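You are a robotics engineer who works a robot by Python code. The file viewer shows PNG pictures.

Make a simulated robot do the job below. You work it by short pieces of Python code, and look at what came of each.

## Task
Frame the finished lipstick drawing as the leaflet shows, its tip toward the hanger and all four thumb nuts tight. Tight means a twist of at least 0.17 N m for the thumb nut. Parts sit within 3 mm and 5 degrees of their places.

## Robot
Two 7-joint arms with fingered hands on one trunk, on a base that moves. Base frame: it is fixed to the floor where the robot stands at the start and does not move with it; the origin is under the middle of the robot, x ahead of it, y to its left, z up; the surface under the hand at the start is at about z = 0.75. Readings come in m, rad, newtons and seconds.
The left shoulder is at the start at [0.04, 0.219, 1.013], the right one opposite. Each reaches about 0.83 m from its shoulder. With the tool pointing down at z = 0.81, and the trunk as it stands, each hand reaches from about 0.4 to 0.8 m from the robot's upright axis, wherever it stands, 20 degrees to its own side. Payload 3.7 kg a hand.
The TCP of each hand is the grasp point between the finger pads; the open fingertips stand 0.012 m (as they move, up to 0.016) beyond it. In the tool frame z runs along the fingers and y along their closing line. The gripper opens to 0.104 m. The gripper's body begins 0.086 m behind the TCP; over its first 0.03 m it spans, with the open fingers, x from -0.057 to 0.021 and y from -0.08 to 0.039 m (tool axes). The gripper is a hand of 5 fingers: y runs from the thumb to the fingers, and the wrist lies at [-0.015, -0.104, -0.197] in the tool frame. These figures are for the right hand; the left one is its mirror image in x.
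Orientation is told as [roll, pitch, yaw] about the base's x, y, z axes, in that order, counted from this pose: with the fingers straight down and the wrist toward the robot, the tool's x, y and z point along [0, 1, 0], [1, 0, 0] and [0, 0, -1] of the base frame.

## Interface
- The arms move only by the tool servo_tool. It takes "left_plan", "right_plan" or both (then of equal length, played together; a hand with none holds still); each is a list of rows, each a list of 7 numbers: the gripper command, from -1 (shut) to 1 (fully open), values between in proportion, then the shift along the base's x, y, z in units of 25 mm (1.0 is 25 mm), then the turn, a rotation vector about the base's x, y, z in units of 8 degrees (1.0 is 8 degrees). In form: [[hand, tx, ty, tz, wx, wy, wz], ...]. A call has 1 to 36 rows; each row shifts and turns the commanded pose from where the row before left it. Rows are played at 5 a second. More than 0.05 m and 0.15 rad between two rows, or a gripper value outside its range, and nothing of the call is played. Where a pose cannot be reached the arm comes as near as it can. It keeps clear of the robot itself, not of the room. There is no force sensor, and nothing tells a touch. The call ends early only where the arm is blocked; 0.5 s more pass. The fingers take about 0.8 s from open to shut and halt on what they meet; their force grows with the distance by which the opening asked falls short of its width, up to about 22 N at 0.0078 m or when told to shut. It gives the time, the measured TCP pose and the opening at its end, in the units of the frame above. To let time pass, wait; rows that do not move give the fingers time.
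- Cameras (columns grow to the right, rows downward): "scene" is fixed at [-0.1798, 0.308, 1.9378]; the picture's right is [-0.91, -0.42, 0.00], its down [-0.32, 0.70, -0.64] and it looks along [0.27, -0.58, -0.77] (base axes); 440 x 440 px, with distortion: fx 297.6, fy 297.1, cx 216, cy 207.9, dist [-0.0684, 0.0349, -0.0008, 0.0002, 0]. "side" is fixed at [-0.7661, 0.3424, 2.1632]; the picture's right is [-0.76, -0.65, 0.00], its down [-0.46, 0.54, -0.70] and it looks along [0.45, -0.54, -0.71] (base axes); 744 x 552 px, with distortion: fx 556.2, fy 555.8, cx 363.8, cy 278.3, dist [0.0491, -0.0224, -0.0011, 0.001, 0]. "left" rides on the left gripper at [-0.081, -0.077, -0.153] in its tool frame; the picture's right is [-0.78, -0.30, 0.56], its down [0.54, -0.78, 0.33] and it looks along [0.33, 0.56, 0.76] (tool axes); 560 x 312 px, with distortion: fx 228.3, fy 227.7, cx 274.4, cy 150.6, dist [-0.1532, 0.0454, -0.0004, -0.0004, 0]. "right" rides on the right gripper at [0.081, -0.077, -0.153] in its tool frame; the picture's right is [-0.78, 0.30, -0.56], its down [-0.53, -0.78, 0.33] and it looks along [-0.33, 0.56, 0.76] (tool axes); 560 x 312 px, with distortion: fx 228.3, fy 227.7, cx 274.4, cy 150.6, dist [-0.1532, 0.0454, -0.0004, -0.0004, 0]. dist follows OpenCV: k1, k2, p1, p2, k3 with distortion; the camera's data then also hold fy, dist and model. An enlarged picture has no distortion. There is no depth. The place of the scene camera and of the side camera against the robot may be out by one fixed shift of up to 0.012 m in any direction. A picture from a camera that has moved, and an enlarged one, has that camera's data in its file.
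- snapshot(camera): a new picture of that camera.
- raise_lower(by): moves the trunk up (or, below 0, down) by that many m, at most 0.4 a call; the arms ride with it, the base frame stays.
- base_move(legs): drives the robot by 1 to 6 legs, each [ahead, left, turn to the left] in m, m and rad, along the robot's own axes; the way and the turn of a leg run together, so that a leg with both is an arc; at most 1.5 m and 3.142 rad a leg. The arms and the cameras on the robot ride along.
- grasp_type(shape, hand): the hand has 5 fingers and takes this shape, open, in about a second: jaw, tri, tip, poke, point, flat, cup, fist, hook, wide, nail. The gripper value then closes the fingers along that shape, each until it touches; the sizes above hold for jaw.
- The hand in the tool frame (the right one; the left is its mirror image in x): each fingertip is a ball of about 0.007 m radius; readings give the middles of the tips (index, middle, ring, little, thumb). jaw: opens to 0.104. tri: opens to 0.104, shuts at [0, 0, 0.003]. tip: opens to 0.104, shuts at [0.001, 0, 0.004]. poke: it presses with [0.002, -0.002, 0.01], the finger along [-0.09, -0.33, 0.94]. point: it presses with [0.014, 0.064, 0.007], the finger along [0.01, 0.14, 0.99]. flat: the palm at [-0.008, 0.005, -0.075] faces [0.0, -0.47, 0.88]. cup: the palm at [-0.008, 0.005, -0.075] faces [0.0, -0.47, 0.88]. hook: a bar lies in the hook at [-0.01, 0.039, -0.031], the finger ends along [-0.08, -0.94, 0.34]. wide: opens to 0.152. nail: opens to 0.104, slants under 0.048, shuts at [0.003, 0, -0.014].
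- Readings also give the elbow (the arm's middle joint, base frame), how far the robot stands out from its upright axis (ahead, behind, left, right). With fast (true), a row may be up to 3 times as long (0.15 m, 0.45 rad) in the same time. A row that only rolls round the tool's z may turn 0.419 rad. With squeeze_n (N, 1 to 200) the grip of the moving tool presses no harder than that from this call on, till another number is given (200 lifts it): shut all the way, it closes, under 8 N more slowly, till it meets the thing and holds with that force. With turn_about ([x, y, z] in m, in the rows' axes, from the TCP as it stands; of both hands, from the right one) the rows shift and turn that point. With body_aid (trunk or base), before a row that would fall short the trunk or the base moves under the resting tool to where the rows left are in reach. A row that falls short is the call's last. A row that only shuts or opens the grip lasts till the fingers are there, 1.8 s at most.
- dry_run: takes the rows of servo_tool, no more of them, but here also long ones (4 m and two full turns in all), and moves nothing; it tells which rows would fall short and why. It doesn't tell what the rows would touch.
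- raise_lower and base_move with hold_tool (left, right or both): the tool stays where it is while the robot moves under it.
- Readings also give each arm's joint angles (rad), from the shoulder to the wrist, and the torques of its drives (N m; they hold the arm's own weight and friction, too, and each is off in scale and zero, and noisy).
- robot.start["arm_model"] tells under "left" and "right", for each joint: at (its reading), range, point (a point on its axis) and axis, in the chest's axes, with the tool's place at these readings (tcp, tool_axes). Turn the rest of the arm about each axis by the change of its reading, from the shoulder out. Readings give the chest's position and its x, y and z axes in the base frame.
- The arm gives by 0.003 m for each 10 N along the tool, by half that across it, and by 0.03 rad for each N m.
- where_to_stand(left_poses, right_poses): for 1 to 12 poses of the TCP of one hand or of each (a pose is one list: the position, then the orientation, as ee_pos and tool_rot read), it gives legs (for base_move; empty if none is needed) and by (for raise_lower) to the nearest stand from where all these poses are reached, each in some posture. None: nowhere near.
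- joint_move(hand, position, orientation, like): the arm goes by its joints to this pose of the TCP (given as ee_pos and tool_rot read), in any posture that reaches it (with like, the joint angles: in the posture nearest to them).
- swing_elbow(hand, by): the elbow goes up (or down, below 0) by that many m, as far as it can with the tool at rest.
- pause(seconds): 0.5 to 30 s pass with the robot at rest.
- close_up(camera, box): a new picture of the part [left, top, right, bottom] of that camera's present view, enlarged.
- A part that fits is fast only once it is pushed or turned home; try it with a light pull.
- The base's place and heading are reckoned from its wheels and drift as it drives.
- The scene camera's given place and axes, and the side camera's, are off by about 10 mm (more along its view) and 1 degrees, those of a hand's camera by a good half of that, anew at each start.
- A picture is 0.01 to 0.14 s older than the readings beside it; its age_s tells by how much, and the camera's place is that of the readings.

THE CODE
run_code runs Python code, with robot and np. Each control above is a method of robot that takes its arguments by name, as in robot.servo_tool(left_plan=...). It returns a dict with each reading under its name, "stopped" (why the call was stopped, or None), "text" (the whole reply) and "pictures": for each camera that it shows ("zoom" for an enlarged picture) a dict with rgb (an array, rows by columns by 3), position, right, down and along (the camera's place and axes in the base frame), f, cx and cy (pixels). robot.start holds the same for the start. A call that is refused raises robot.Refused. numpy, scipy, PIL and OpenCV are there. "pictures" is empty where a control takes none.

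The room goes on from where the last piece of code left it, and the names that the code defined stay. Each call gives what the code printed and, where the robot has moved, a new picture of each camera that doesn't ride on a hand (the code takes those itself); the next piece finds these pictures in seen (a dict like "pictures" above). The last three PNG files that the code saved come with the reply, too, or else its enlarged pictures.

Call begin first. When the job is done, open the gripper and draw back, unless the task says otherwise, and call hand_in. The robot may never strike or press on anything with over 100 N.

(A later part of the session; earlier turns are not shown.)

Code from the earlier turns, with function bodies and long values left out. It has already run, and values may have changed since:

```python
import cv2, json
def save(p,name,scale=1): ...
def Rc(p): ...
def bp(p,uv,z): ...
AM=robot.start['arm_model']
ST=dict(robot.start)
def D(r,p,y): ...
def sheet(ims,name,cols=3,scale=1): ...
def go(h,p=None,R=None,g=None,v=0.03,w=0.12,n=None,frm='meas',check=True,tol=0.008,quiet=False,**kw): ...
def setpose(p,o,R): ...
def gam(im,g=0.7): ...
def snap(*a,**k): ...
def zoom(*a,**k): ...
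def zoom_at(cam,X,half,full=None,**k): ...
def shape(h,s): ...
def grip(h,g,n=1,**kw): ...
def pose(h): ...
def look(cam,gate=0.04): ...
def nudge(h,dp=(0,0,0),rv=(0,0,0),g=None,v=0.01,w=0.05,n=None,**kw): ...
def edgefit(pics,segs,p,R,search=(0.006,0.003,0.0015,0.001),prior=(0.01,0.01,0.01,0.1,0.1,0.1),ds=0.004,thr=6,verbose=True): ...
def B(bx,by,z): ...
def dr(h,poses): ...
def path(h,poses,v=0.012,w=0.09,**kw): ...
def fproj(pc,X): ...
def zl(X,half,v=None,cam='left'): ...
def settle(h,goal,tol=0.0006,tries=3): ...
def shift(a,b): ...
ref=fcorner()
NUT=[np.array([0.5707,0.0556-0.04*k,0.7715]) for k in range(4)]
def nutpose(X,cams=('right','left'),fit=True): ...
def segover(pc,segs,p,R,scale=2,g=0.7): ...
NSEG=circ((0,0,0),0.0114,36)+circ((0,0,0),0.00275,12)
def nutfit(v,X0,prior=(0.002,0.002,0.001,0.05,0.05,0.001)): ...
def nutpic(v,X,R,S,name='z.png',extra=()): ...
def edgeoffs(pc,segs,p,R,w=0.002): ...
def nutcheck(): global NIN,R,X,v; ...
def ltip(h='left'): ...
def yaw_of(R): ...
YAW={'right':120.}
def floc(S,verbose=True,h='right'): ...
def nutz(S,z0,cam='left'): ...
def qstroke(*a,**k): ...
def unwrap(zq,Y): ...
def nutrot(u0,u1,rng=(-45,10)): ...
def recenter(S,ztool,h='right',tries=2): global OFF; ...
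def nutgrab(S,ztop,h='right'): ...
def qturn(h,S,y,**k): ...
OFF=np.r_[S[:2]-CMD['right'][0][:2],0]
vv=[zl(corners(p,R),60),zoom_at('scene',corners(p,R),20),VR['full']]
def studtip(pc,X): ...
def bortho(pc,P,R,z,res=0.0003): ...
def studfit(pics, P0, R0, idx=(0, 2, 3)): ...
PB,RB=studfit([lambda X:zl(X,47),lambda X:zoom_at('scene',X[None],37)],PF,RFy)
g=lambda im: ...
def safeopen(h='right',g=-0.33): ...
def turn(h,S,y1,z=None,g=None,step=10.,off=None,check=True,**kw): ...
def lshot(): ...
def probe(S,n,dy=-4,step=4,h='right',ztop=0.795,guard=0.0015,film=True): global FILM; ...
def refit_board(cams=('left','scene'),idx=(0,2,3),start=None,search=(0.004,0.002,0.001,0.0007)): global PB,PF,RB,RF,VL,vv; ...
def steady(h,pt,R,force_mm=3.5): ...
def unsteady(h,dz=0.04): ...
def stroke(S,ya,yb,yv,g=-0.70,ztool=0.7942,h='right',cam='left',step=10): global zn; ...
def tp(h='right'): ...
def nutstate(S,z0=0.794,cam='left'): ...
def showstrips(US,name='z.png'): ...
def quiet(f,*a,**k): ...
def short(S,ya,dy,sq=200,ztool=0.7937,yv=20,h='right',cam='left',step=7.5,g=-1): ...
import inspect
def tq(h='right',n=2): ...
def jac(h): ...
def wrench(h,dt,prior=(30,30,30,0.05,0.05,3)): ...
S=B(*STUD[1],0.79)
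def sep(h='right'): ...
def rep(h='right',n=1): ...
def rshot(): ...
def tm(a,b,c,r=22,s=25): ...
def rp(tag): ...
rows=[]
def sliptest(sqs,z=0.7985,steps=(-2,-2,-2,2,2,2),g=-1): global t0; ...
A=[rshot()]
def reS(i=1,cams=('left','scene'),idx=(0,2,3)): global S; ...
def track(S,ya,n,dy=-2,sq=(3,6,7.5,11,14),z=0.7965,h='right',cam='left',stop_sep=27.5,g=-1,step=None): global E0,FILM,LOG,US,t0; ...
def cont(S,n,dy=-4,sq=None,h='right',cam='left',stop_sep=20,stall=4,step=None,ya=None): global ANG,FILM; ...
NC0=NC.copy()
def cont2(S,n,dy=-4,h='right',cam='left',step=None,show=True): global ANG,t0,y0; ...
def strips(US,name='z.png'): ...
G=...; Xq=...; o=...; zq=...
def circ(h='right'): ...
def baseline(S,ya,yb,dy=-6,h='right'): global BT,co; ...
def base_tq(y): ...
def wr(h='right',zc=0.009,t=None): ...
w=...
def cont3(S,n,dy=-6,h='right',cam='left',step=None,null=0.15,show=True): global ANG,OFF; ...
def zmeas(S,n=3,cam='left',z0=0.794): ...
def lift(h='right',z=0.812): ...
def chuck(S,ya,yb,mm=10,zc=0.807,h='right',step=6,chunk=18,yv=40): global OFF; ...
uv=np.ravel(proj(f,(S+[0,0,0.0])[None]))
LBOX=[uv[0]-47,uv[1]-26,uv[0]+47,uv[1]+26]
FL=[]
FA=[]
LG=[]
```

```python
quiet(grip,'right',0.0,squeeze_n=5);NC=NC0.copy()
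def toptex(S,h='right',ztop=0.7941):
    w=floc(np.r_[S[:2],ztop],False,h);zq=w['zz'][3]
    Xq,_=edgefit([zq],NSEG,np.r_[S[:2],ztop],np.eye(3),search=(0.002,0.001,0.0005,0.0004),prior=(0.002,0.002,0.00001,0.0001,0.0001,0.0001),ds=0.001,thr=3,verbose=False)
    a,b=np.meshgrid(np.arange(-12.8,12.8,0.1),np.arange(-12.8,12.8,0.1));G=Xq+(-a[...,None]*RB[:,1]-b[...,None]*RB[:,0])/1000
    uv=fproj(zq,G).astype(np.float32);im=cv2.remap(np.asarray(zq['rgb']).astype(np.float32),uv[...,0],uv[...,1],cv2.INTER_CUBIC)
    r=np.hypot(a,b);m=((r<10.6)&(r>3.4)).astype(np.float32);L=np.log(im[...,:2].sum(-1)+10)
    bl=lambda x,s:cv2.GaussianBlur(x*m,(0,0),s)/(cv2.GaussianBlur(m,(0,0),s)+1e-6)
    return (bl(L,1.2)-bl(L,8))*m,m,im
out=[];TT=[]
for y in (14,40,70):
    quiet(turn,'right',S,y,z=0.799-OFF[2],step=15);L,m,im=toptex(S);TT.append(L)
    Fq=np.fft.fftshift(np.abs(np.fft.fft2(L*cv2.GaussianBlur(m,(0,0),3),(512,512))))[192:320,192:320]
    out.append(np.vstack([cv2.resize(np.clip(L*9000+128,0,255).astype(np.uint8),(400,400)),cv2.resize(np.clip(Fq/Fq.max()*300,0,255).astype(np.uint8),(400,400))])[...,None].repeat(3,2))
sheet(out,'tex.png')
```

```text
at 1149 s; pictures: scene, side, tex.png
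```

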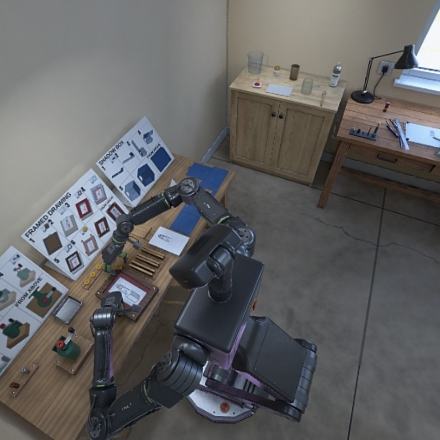

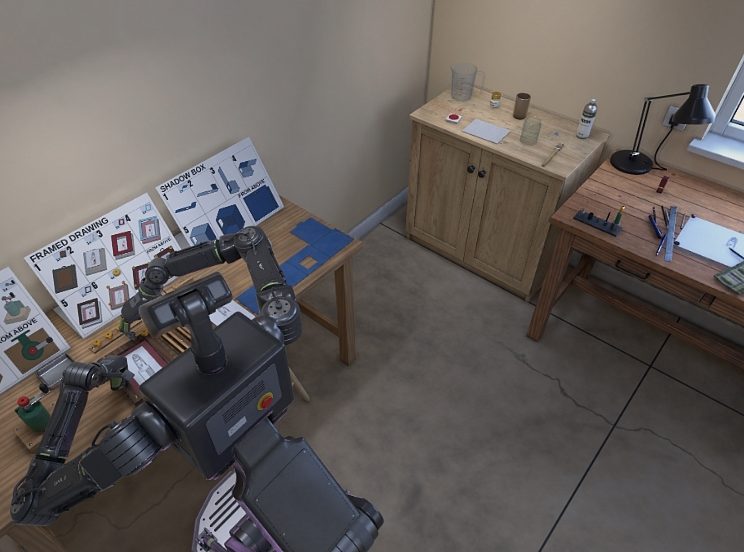

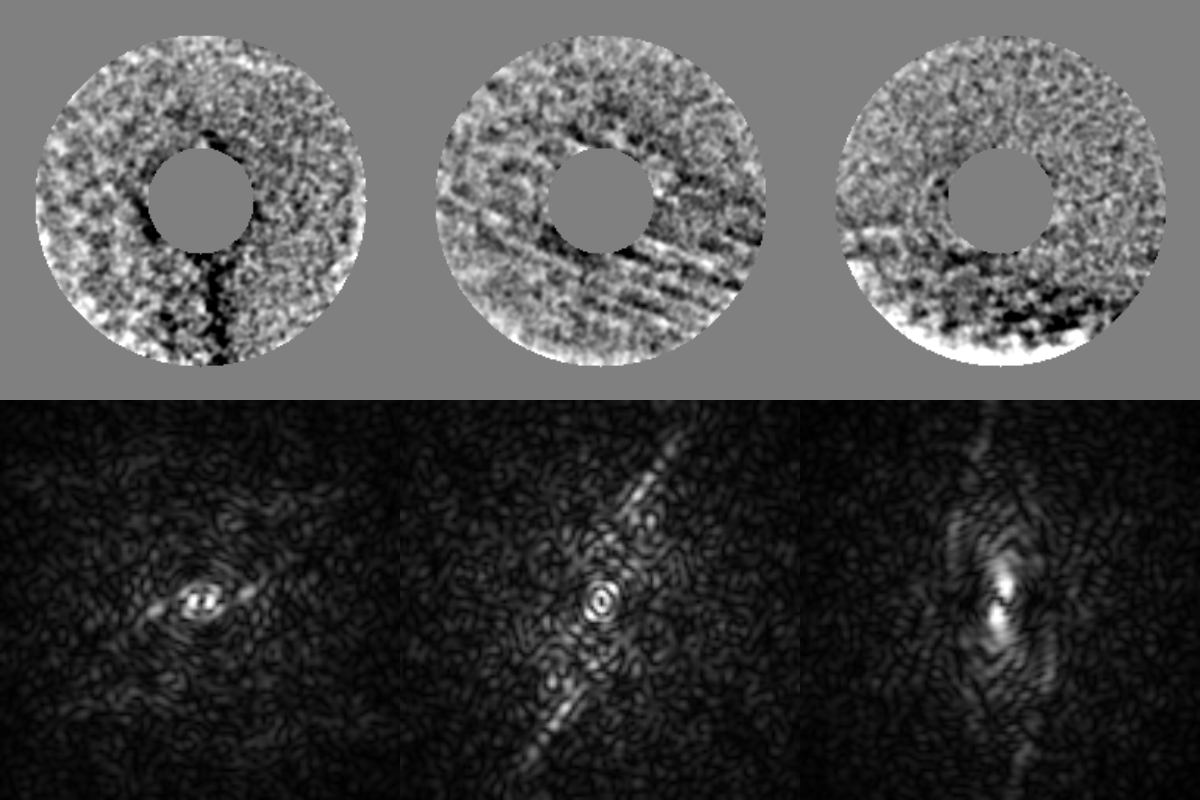

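```python
quiet(turn,'right',S,40,z=0.815-OFF[2],step=15)
w=floc(np.r_[S[:2],0.788],False,'left');zq=zoom('left',LBOX);setpose(zq,np.array(w['full']['position']),Rc(w['full']))
Xq,_=edgefit([zq],NSEG,np.r_[S[:2],0.794],np.eye(3),search=(0.002,0.001,0.0005,0.0004),prior=(0.002,0.002,0.00001,0.0001,0.0001,0.0001),ds=0.001,thr=3,verbose=False)
ref=gam(zq['rgb'],0.55);o=np.array(zq['position']);a0=np.degrees(np.arctan2(*(o-Xq)[[1,0]]));A=np.arange(a0-55,a0+55,0.25);Z=np.linspace(-0.002,-0.0075,14)
G=np.stack(np.broadcast_arrays(Xq[0]+0.0115*np.cos(np.radians(A))[None],Xq[1]+0.0115*np.sin(np.radians(A))[None],Xq[2]+Z[:,None]),-1);uv=fproj(zq,G).astype(np.float32)
rows=[]
for f in FL:
    d=tm(ref,f,(335,232),r=16);c=cv2.remap(f.astype(np.float32),uv[...,0]+d[0],uv[...,1]+d[1],cv2.INTER_CUBIC);L=np.log(c[...,:2].sum(-1)+10);L=L-cv2.GaussianBlur(L,(0,0),sigmaX=25,sigmaY=1)
    rows.append(np.hstack([cv2.resize(np.clip(c*1.2,0,255).astype(np.uint8),None,fx=1.6,fy=2.5),cv2.resize(np.clip(L*1500+128,0,255).astype(np.uint8),None,fx=1.6,fy=2.5)[...,None].repeat(3,2)]))
save({'rgb':np.vstack(rows)},'z.png')
```

```text
Traceback (most recent call last):
  File "code207", line 1, in <module>
    quiet(turn,'right',S,40,z=0.815-OFF[2],step=15)
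    ~~~~~^^^^^^^^^^^^^^^^^^^^^^^^^^^^^^^^^^^^^^^^^^
  File "code167", line 8, in quiet
    with contextlib.redirect_stdout(io.StringIO()): return f(*a,**k)
                                                           ~^^^^^^^^
  File "code160", line 16, in turn
    r=play(h,rows,**kw);CMD[h]=(p,R);YAW[h]=y1;GR[h]=gg;pm,Rm=pose(h)
  File "code8", line 11, in play
    r=upd(robot.servo_tool(**{h+'_plan':rows[i:i+36]},**kw))
          ~~~~~~~~~~~~~~~~^^^^^^^^^^^^^^^^^^^^^^^^^^^^^^^^^
Refused: row 1 steps farther than a row can; nothing moved
at 1149 s; pictures: scene, side
```

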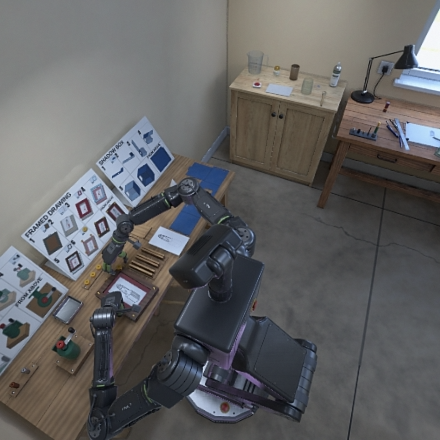

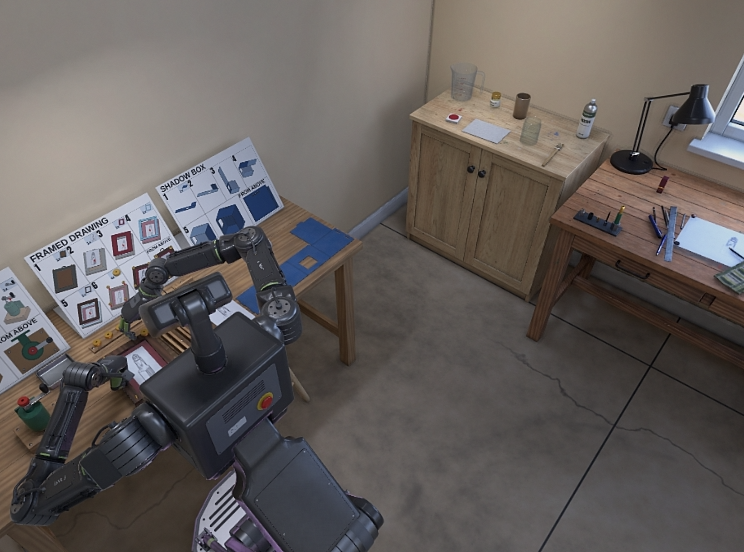

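```python
quiet(turn,'right',S,40,z=0.815-OFF[2],step=8)
w=floc(np.r_[S[:2],0.788],False,'left');zq=zoom('left',LBOX);setpose(zq,np.array(w['full']['position']),Rc(w['full']))
Xq,_=edgefit([zq],NSEG,np.r_[S[:2],0.794],np.eye(3),search=(0.002,0.001,0.0005,0.0004),prior=(0.002,0.002,0.00001,0.0001,0.0001,0.0001),ds=0.001,thr=3,verbose=False)
ref=gam(zq['rgb'],0.55);o=np.array(zq['position']);a0=np.degrees(np.arctan2(*(o-Xq)[[1,0]]));A=np.arange(a0-55,a0+55,0.25);Z=np.linspace(-0.002,-0.0075,14)
G=np.stack(np.broadcast_arrays(Xq[0]+0.0115*np.cos(np.radians(A))[None],Xq[1]+0.0115*np.sin(np.radians(A))[None],Xq[2]+Z[:,None]),-1);uv=fproj(zq,G).astype(np.float32)
rows=[]
for f in FL:
    d=tm(ref,f,(335,232),r=16);c=cv2.remap(f.astype(np.float32),uv[...,0]+d[0],uv[...,1]+d[1],cv2.INTER_CUBIC);L=np.log(c[...,:2].sum(-1)+10);L=L-cv2.GaussianBlur(L,(0,0),sigmaX=25,sigmaY=1)
    rows.append(np.hstack([cv2.resize(np.clip(c*1.2,0,255).astype(np.uint8),None,fx=1.6,fy=2.5),cv2.resize(np.clip(L*1500+128,0,255).astype(np.uint8),None,fx=1.6,fy=2.5)[...,None].repeat(3,2)]))
save({'rgb':np.vstack(rows)},'z.png')
```

```text
at 1150 s; pictures: scene, side, z.png
```

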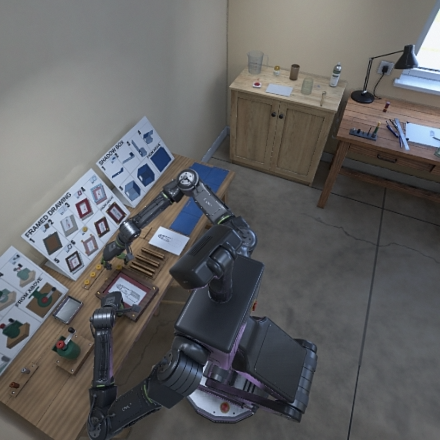

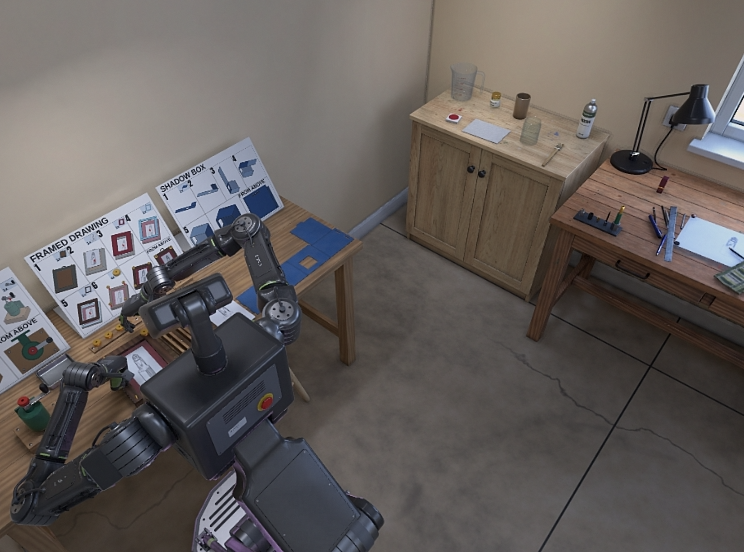

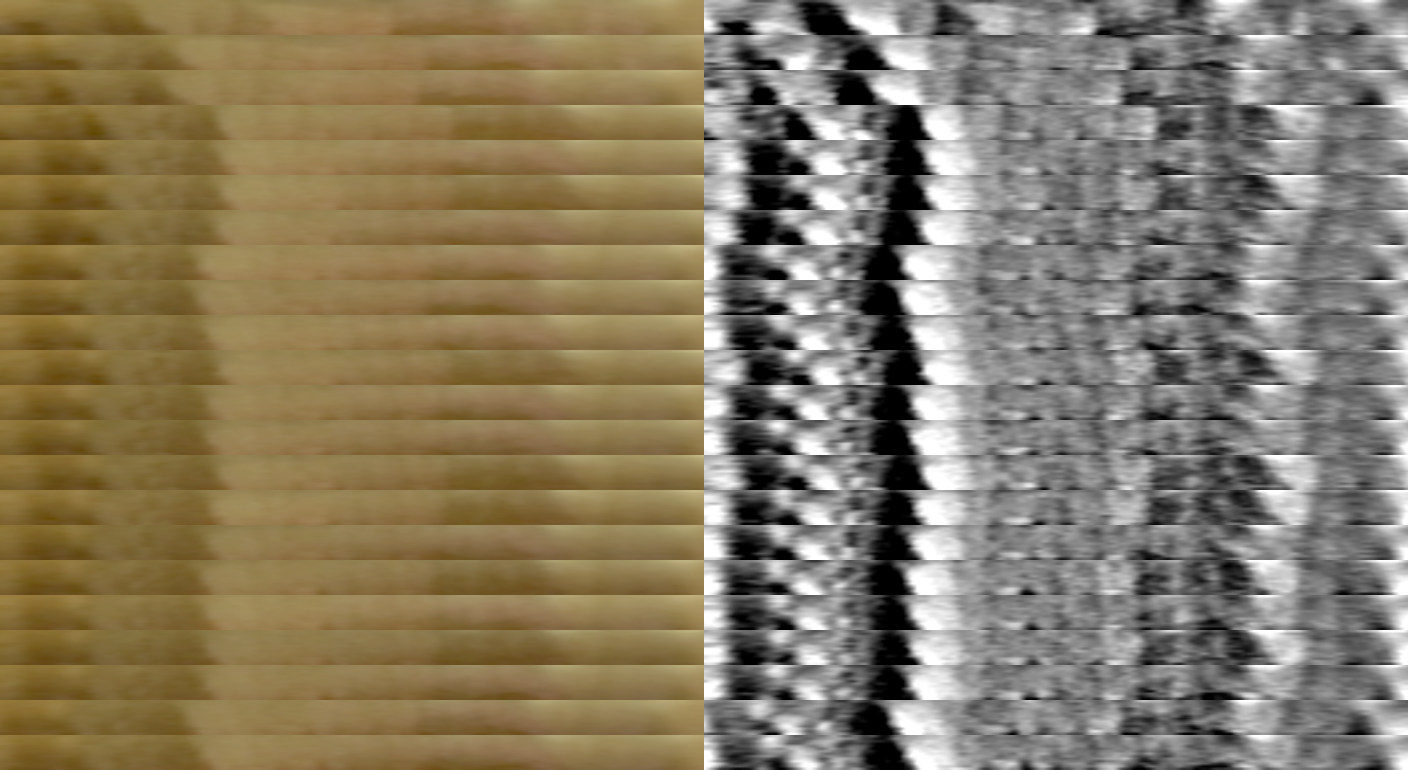

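```python
NC=NC0.copy()
quiet(grip,'right',-0.25,squeeze_n=5)
nudge('right',(0,0,0.012),quiet=True)
N=np.array(NUT[2]);go('right',[N[0],N[1],0.825],D(0,0,10),frm='cmd',v=0.02);YAW['right']=10
go('right',[N[0],N[1],0.792],D(0,0,10),frm='cmd',v=0.015,quiet=True)
v=look('right');zq=zl(N,47,v,'right');Xn,_=edgefit([zq],NSEG,N,np.eye(3),search=(0.003,0.0015,0.0007,0.0004),prior=(0.003,0.003,0.00001,0.0001,0.0001,0.0001),ds=0.001,thr=3,verbose=False)
print(Xn,(Xn-v['tool'][0])*1000);save({'rgb':gam(zq['rgb'],0.7)},'n.png')
```

```text
right at [ 0.5701 -0.0243  0.8249] err mm [-0.6  0.1 -0.1] deg [-0.17 -0.03  0.23] open 0.04 elbow [0.2919, -0.2742, 1.1111]
pnp inl 58 / 95 corr [-0.6  0.6 -0.2  0.1  0.1 -1.2] sd [0.24 0.44 0.37 0.93 1.91 1.74]
 tool by vision [ 0.5679 -0.0234  0.7917] [-0.24 -0.1  10.34]  read [ 0.5683 -0.0233  0.7917]
[ 0.5708 -0.0244  0.7715] [  2.8809  -0.9737 -20.2023]
at 1155 s; pictures: scene, side, n.png
```

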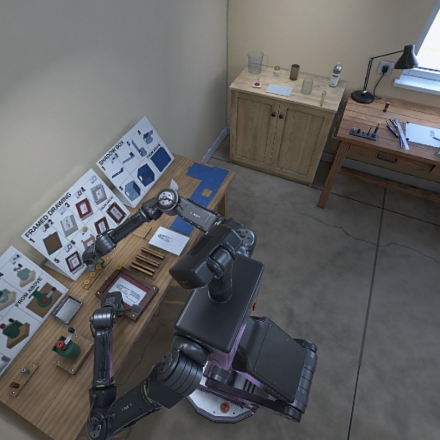

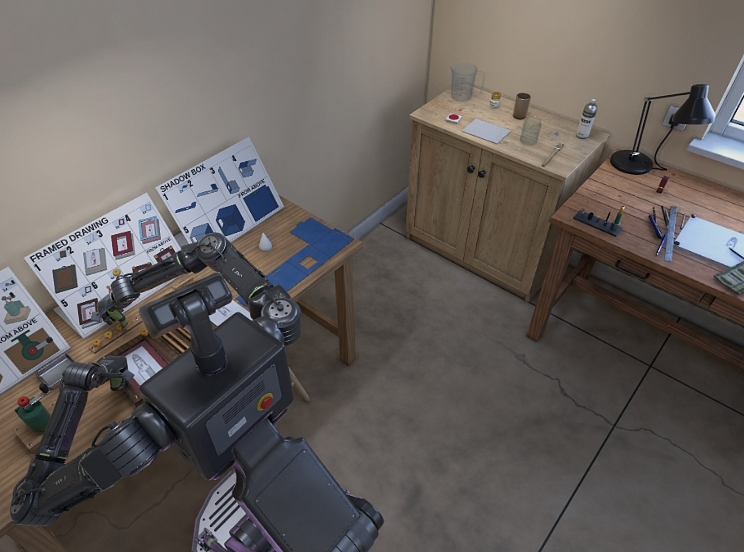

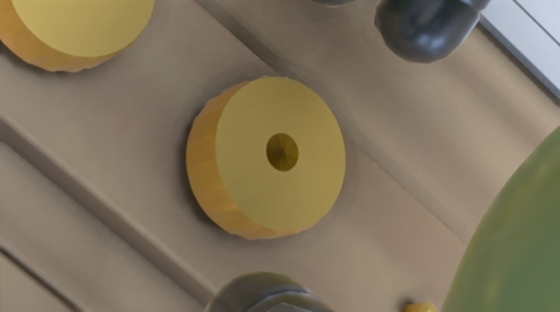

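```python
e=np.r_[Xn[:2],0.7730]-v['tool'][0];nudge('right',e,v=0.008,quiet=True)
v=settle('right',np.r_[Xn[:2],0.7730],tol=0.0007)
F=[rshot()]
quiet(grip,'right',-0.5,squeeze_n=8);quiet(grip,'right',-1);print(8,'sep %.1f'%sep(),circ(),tp());F.append(rshot())
quiet(grip,'right',-1,n=3,squeeze_n=14);print(14,'sep %.1f'%sep(),circ(),tp());F.append(rshot())
quiet(grip,'right',-1,n=3,squeeze_n=8);print(8,'sep %.1f'%sep(),circ(),tp());F.append(rshot())
sheet(F,'film.png',cols=2)
```

```text
pnp inl 43 / 94 corr [-0.2  0.4  0.2  1.3 -0.5  0.1] sd [0.19 0.38 0.3  0.97 1.61 1.58]
 tool by vision [ 0.5714 -0.0251  0.7732] [-0.11 -0.15 10.4 ]  read [ 0.5719 -0.0263  0.7721]
  err mm [-0.6  0.8 -0.2]
pnp inl 45 / 89 corr [-0.5 -0.2  0.7  1.2 -0.  -0.1] sd [0.15 0.28 0.24 0.78 1.29 1.11]
 tool by vision [ 0.5706 -0.0233  0.7731] [-0.12 -0.06 10.4 ]  read [ 0.571  -0.0237  0.7724]
  err mm [ 0.2 -1.1 -0.1]
pnp inl 39 / 80 corr [-0.6  0.3  1.   1.2  0.6 -0.4] sd [0.17 0.3  0.29 0.85 1.47 1.21]
 tool by vision [ 0.5702 -0.0233  0.7734] [-0.11 -0.02 10.37]  read [ 0.5708 -0.0241  0.7724]
  err mm [ 0.6 -1.1 -0.4]
8 sep 31.4 (array([-0.4,  0.7]), np.float64(17.0)) [[8.7, 15.1, 3.6], [-8.5, 15.7, 4.2], [-0.2, -16.3, 3.0]]
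14 sep 24.4 (array([-1.5,  1.5]), np.float64(14.0)) [[7.6, 12.1, 3.0], [-10.3, 12.3, 2.6], [0.9, -12.3, 1.5]]
8 sep 24.3 (array([-0.9,  1.7]), np.float64(14.1)) [[8.8, 12.0, 3.8], [-10.3, 12.3, 2.6], [0.9, -12.3, 1.5]]
at 1163 s; pictures: scene, side, film.png
```

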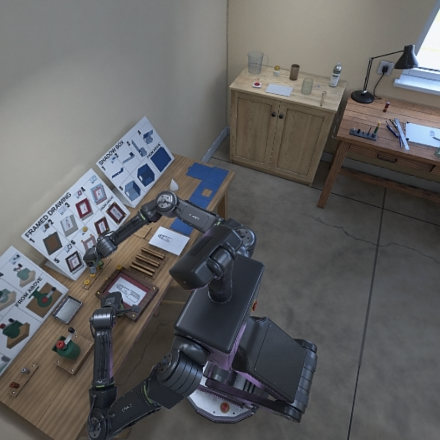

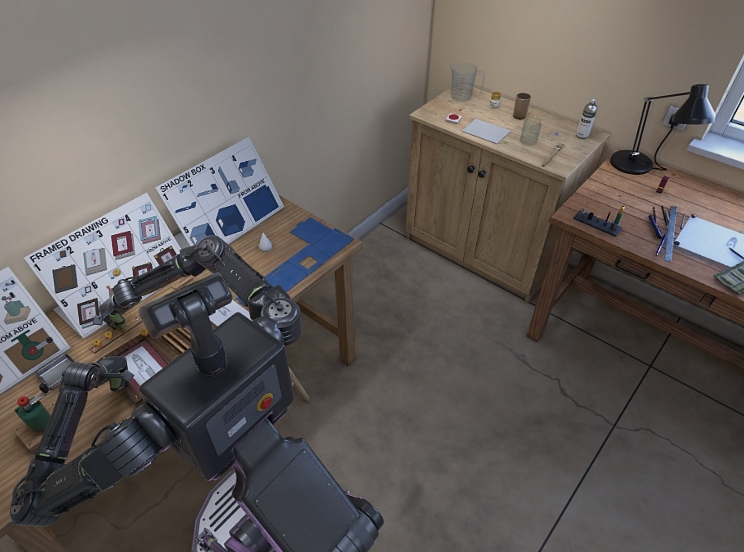

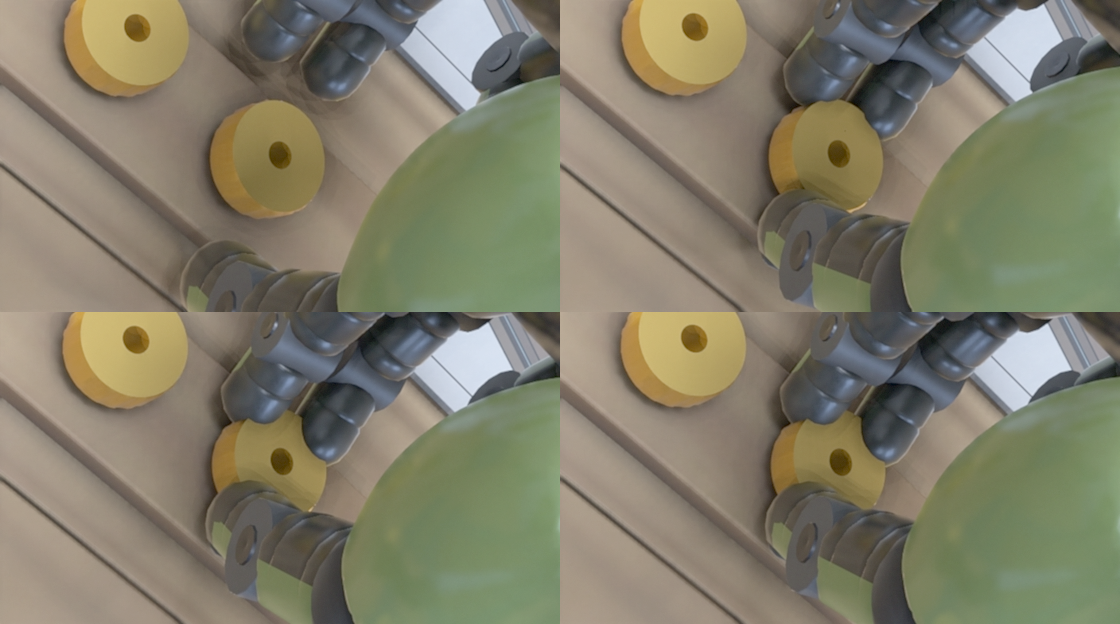

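```python
quiet(grip,'right',-0.25);F=[rshot()]
v=look('right');zq=zl(N,47,v,'right');Xn,_=edgefit([zq],NSEG,N,np.eye(3),search=(0.003,0.0015,0.0007,0.0004),prior=(0.003,0.003,0.00001,0.0001,0.0001,0.0001),ds=0.001,thr=3,verbose=False);print(Xn)
quiet(grip,'right',-0.5,squeeze_n=7);quiet(grip,'right',-1);print('sep %.1f'%sep(),circ(),tp());F.append(rshot())
nudge('right',(0,0,0.012),v=0.004,quiet=True);nudge('right',(0,0,0.035),v=0.012,quiet=True);F.append(rshot());print('sep %.1f'%sep())
sheet(F,'film.png',cols=3)
```

```text
pnp inl 43 / 80 corr [-0.5 -0.1  0.9  2.3 -0.1  0.4] sd [0.16 0.29 0.24 0.79 1.3  1.2 ]
 tool by vision [ 0.5709 -0.0244  0.7731] [-0.12 -0.08 10.4 ]  read [ 0.5713 -0.0249  0.7729]
[ 0.5715 -0.025   0.7715]
sep 31.9 (array([-1.5, -1.6]), np.float64(17.9)) [[9.6, 12.5, 4.5], [-7.9, 15.2, 4.5], [0.2, -19.4, 2.6]]
sep 30.0
at 1168 s; pictures: scene, side, film.png
```

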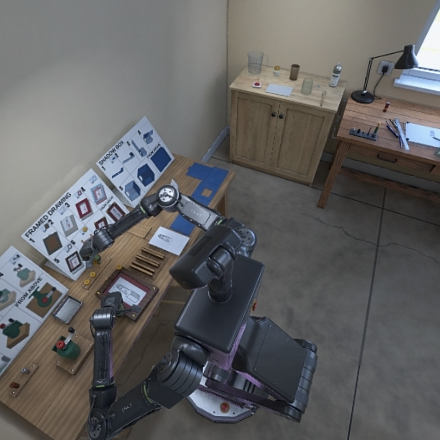

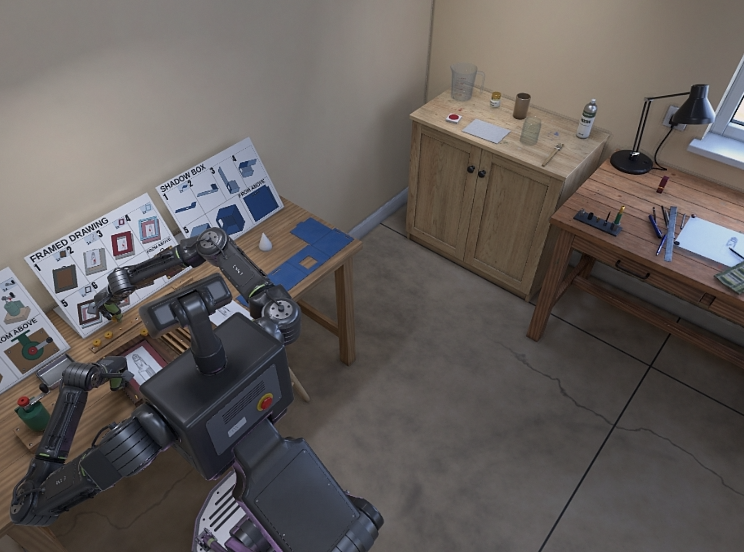

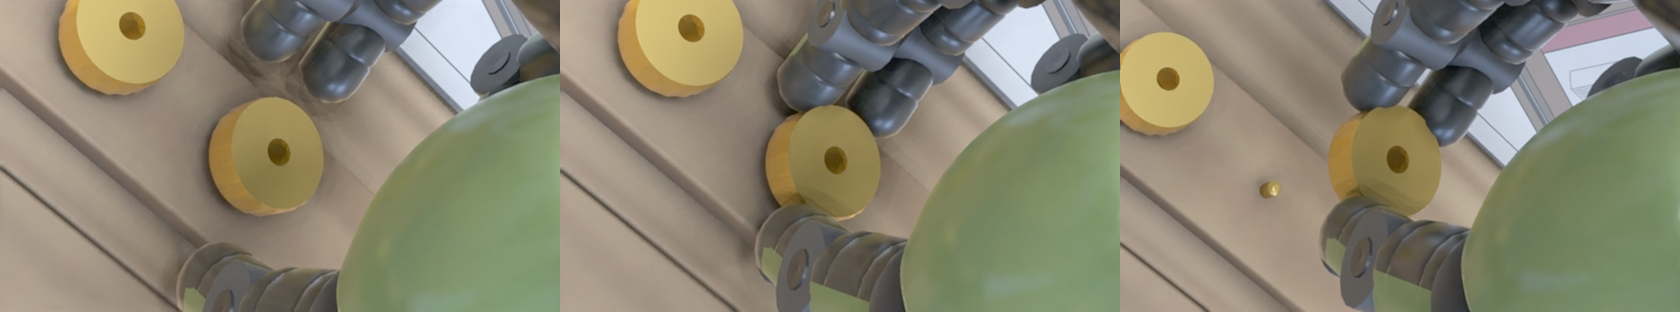

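```python
unsteady('left',0.02)
steady('left',B(0.0,0.066,0.78),D(0,0,-60),force_mm=4.5)
reS(3)
dr('right',[(np.array([0.50,-0.05,0.845]),D(0,0,50)),(np.r_[S[:2],0.845],D(0,0,120)),(np.r_[S[:2],0.815],D(0,0,120)),(np.r_[S[:2],0.80],D(0,0,190)),(np.r_[S[:2],0.795],D(0,0,110)),(np.r_[S[:2],0.795],D(0,0,30))])
```

```text
steady tip [0.3909 0.0833 0.788 ] shoulder 13.07 -> 9.32 elbow [0.173, 0.3974, 0.8959]
board [0.3832 0.0187] yaw -5.05 S [ 0.2827 -0.0397  0.79  ]
33 every row is in reach
right fingertips at the last pose, as now bent (base frame): [[0.294, -0.025, 0.792], [0.304, -0.04, 0.791], [0.295, -0.064, 0.859], [0.3, -0.074, 0.864], [0.272, -0.049, 0.792]]
at 1173 s; pictures: scene, side, 4716_zoom.png, 4717_zoom.png, 4719_zoom.png
```

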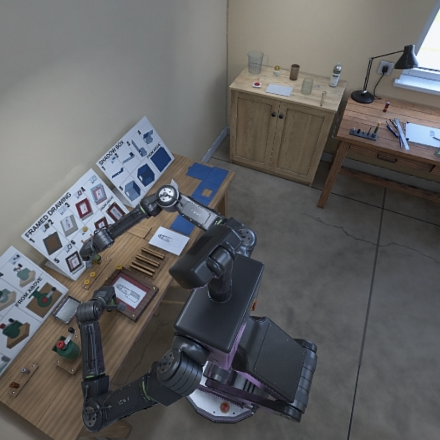

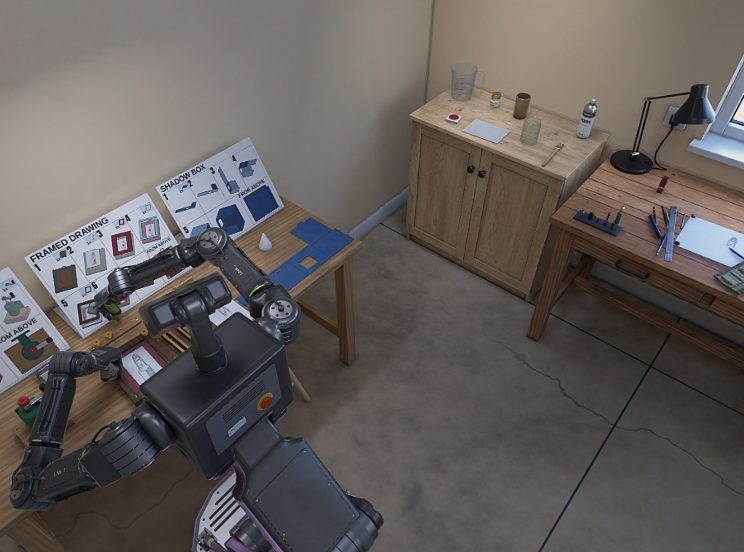

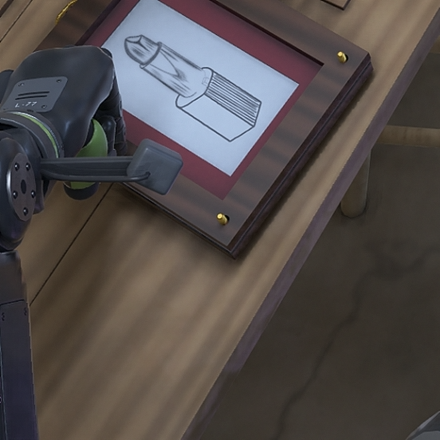

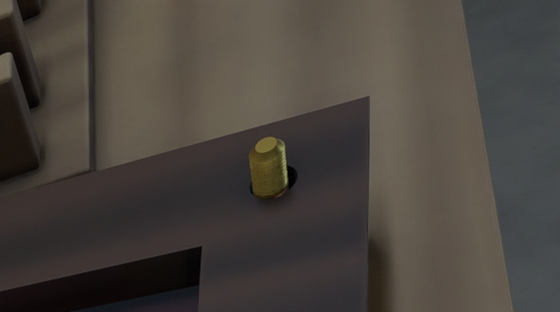

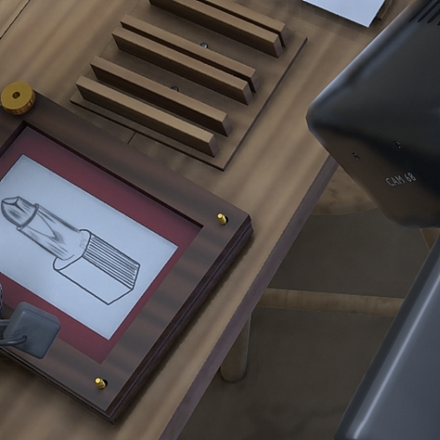

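```python
path('right',[(np.array([0.50,-0.06,0.845]),D(0,0,40)),(np.r_[S[0],S[1]-0.01,0.845],D(0,0,110)),(np.r_[S[:2],0.8165],D(0,0,110))],v=0.025,w=0.15);YAW['right']=110
S2=S.copy();NIN=np.array([-0.0003,0.0,0.001])
nutcheck();nutcheck()
sheet([gam(v['full']['rgb'],0.7),gam(v['zz'][3]['rgb'],0.7),lshot(),gam(snap('left')['rgb'],0.7)],'n.png',cols=2)
```

```text
right 15 rows; at [ 0.2819 -0.0388  0.8159] err [-0.8  0.9 -0.6] [-0.07  0.03 -0.02] open 0.0 elbow [0.2374, -0.4078, 1.0734]
 nut-stud [-0.6  2.9 26.4] tilt [-0.3  0.3] in tool [-0.8 -0.1  1. ] tool-cmd [-1.4  2.7  0.8] yaw 110.1
 nut-stud [-0.6  2.8 26.2] tilt [-0.5  0.1] in tool [-0.7 -0.2  1. ] tool-cmd [-1.3  2.8  0.7] yaw 110.1
at 1177 s; pictures: scene, side, n.png
```

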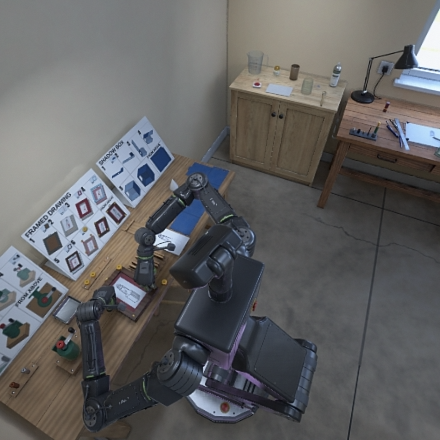

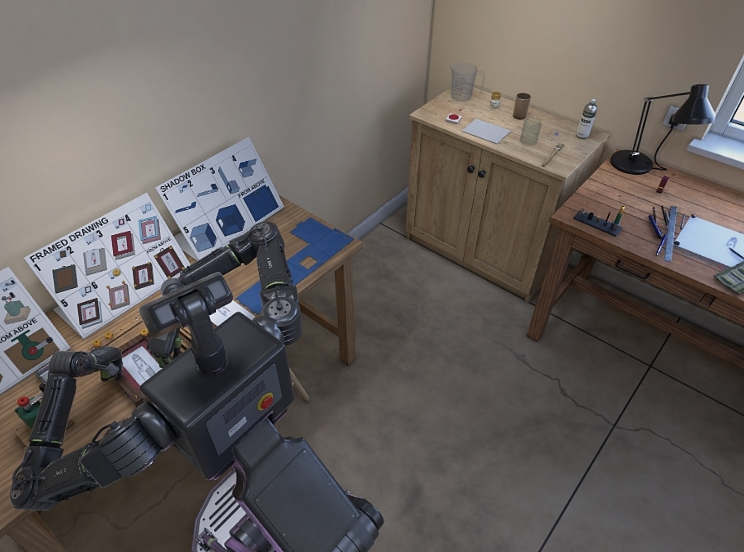

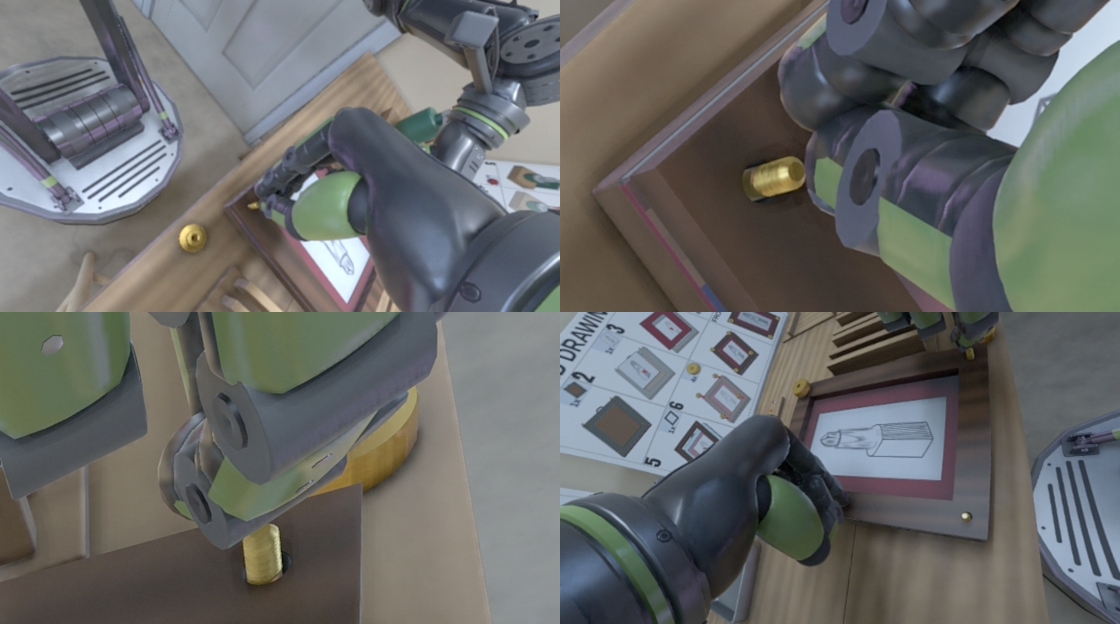

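```python
nudge('right',(0,0,0.03),quiet=True);quiet(grip,'right',-0.2,squeeze_n=5)
go('right',[0.275,-0.085,0.84],D(0,0,50),frm='cmd',v=0.02,w=0.15);YAW['right']=50
v=look('right');f=v['full'];save({'rgb':gam(f['rgb'],0.7)},'n.png',2)
zs=zoom_at('scene',np.array([[0.27,-0.09,0.76]]),37);save(zs,'s.png')
```

```text
right at [ 0.2749 -0.085   0.8423] err mm [-0.1  0.   2.3] deg [ 0.01 -0.16 -0.18] open 0.0404 elbow [0.1873, -0.4605, 1.0945]
pnp inl 127 / 185 corr [ 0.4 -0.3  1.   2.1  3.   1.3] sd [0.27 0.59 0.66 0.45 1.08 1.02]
 tool by vision [ 0.2747 -0.0841  0.8423] [ 0.12 -0.09 49.93]  read [ 0.2749 -0.085   0.8423]
at 1182 s; pictures: scene, side, n.png, s.png
```

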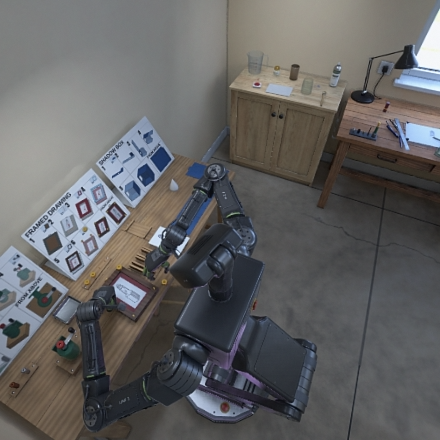

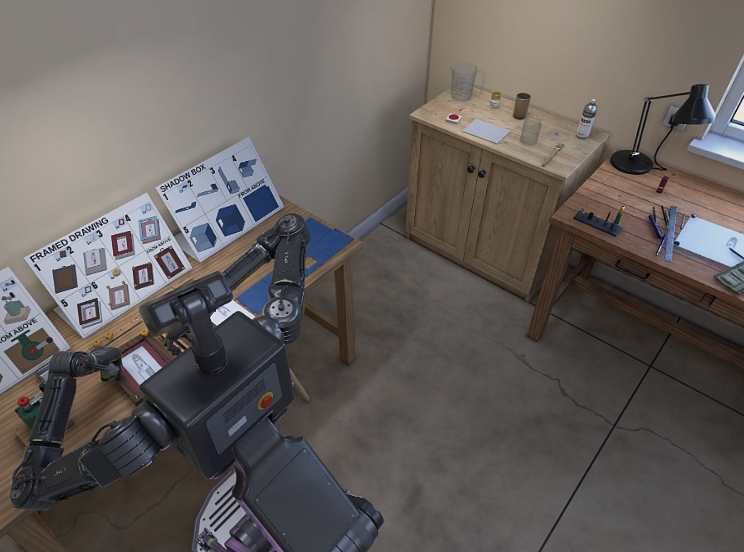

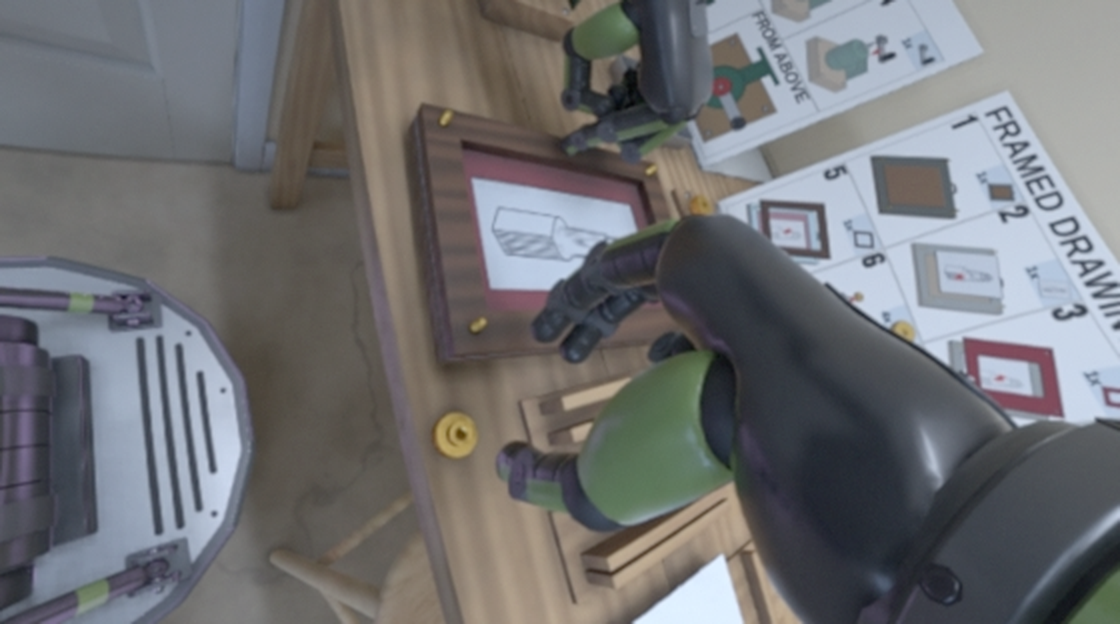

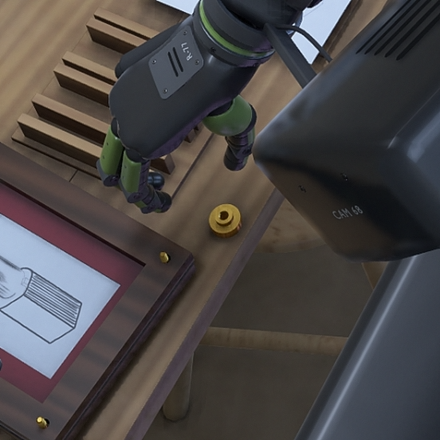

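```python
X0=bp(f,np.array([[228,217.5]]),0.759) if True else None
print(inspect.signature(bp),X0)
X0=np.ravel(X0);zq=zl(X0,47,v,'right');Xd,_=edgefit([zq],NSEG,X0,np.eye(3),search=(0.003,0.0015,0.0007,0.0004),prior=(0.003,0.003,0.00001,0.0001,0.0001,0.0001),ds=0.001,thr=3,verbose=False);print(Xd)
print('edge',bp(f,np.array([[205,200.],[214,245.]]),0.75),'rack corner',bp(f,np.array([[261,200.],[287,300.]]),0.756))
save({'rgb':gam(zq['rgb'],0.7)},'n.png',2)
```

```text
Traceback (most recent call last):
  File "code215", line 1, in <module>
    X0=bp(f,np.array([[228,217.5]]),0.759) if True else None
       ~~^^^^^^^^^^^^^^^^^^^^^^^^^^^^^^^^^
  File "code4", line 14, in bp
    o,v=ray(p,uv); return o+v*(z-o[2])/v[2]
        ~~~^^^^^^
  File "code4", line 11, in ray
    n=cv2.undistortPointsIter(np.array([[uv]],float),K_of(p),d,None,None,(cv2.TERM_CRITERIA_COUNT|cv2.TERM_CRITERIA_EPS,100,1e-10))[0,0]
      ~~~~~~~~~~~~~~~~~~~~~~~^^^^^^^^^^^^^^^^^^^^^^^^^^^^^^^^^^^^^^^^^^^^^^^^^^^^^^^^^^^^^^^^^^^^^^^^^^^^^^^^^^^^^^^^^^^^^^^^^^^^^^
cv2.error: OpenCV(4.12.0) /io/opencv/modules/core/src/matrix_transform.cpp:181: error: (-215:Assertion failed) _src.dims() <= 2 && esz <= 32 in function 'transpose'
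at 1182 s; pictures: none, as the robot has not moved
```

```python
X0=bp(f,(228,217.5),0.759)
zq=zl(X0,47,v,'right');Xd,_=edgefit([zq],NSEG,X0,np.eye(3),search=(0.003,0.0015,0.0007,0.0004),prior=(0.003,0.003,0.00001,0.0001,0.0001,0.0001),ds=0.001,thr=3,verbose=False);print(X0,Xd)
print('edge',[bp(f,u,0.75) for u in [(202,200.),(213,245.)]],'rack corner',[bp(f,u,0.756) for u in [(261,200.),(287,300.)]])
save({'rgb':gam(zq['rgb'],0.7)},'n.png',2)
```

```text
[ 0.2688 -0.0918  0.759 ] [ 0.2696 -0.0918  0.759 ]
edge [array([ 0.2484, -0.067 ,  0.75  ]), array([ 0.249 , -0.1152,  0.75  ])] rack corner [array([ 0.3166, -0.0824,  0.756 ]), array([ 0.3146, -0.2021,  0.756 ])]
at 1182 s; pictures: n.png
```

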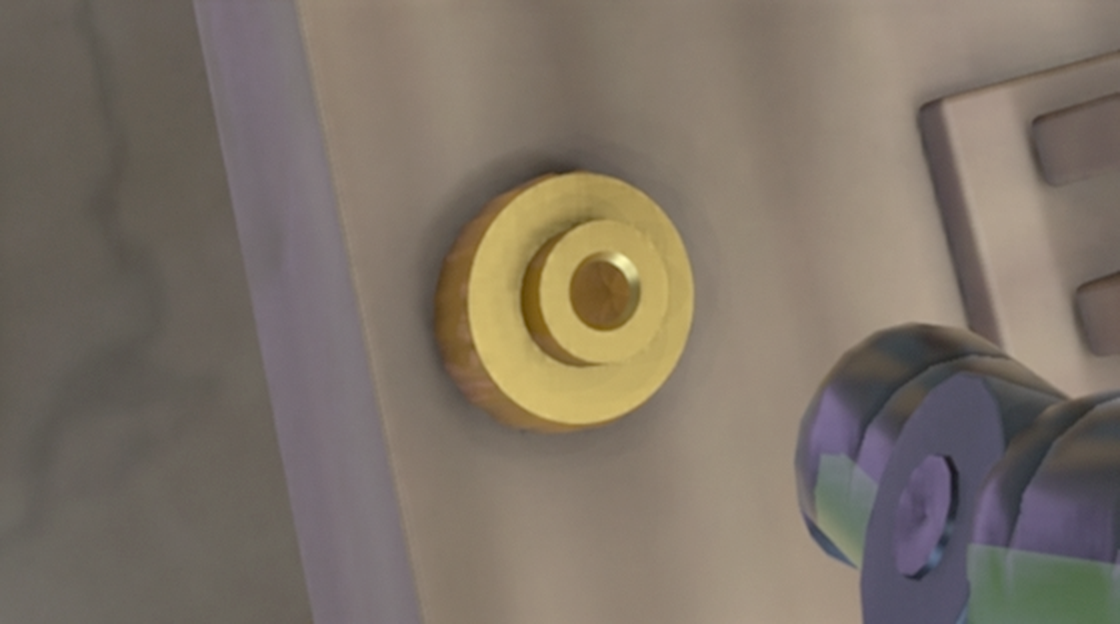

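```python
go('right',[0.30,-0.085,0.85],D(0,0,10),frm='cmd',v=0.02,w=0.15);YAW['right']=10
out=[]
for s in ['jaw','tri','tip','nail']:
    shape('right',s);quiet(grip,'right',-0.56,squeeze_n=5);print(s,(np.array(ST['right_fingertips'])*1000).round(1).tolist(),ST['right_opening'])
    out.append(gam(zoom_at('left',(pose('right')[0]+[0,0,0.012])[None],75)['rgb'],0.55))
sheet(out,'n.png',cols=2);print(np.round(AM['right']['range'],2))
```

```text
right at [ 0.2998 -0.0851  0.8497] err mm [-0.2 -0.1 -0.3] deg [-0.08 -0.19  0.17] open 0.0404 elbow [0.2373, -0.4056, 1.0939]
jaw [[5.4, 18.8, 4.7], [-11.3, 19.1, 3.1], [-27.5, 19.2, 1.7], [-43.3, 21.4, -11.7], [0.5, -18.8, 2.7]] 0.0245
tri [[8.6, 18.2, 4.7], [-9.2, 17.7, 4.1], [-25.2, -6.9, -55.4], [-36.0, -8.3, -62.2], [1.0, -18.5, 2.8]] 0.0226
tip [[1.1, 13.9, 3.0], [-8.7, -3.8, -50.1], [-25.9, -6.5, -58.4], [-36.9, -8.4, -64.0], [0.1, -16.0, 1.9]] 0.0227
nail [[3.2, 18.5, -13.8], [-8.7, -4.5, -46.5], [-25.0, -6.3, -55.1], [-36.0, -7.5, -62.2], [1.5, -19.9, -14.5]] 0.0228
[[-1.15  2.97]
 [-0.4   2.57]
 [-2.57  2.57]
 [ 0.03  2.51]
 [-2.86  2.86]
 [-2.01  2.01]
 [-3.    3.  ]]
at 1196 s; pictures: scene, side, n.png
```

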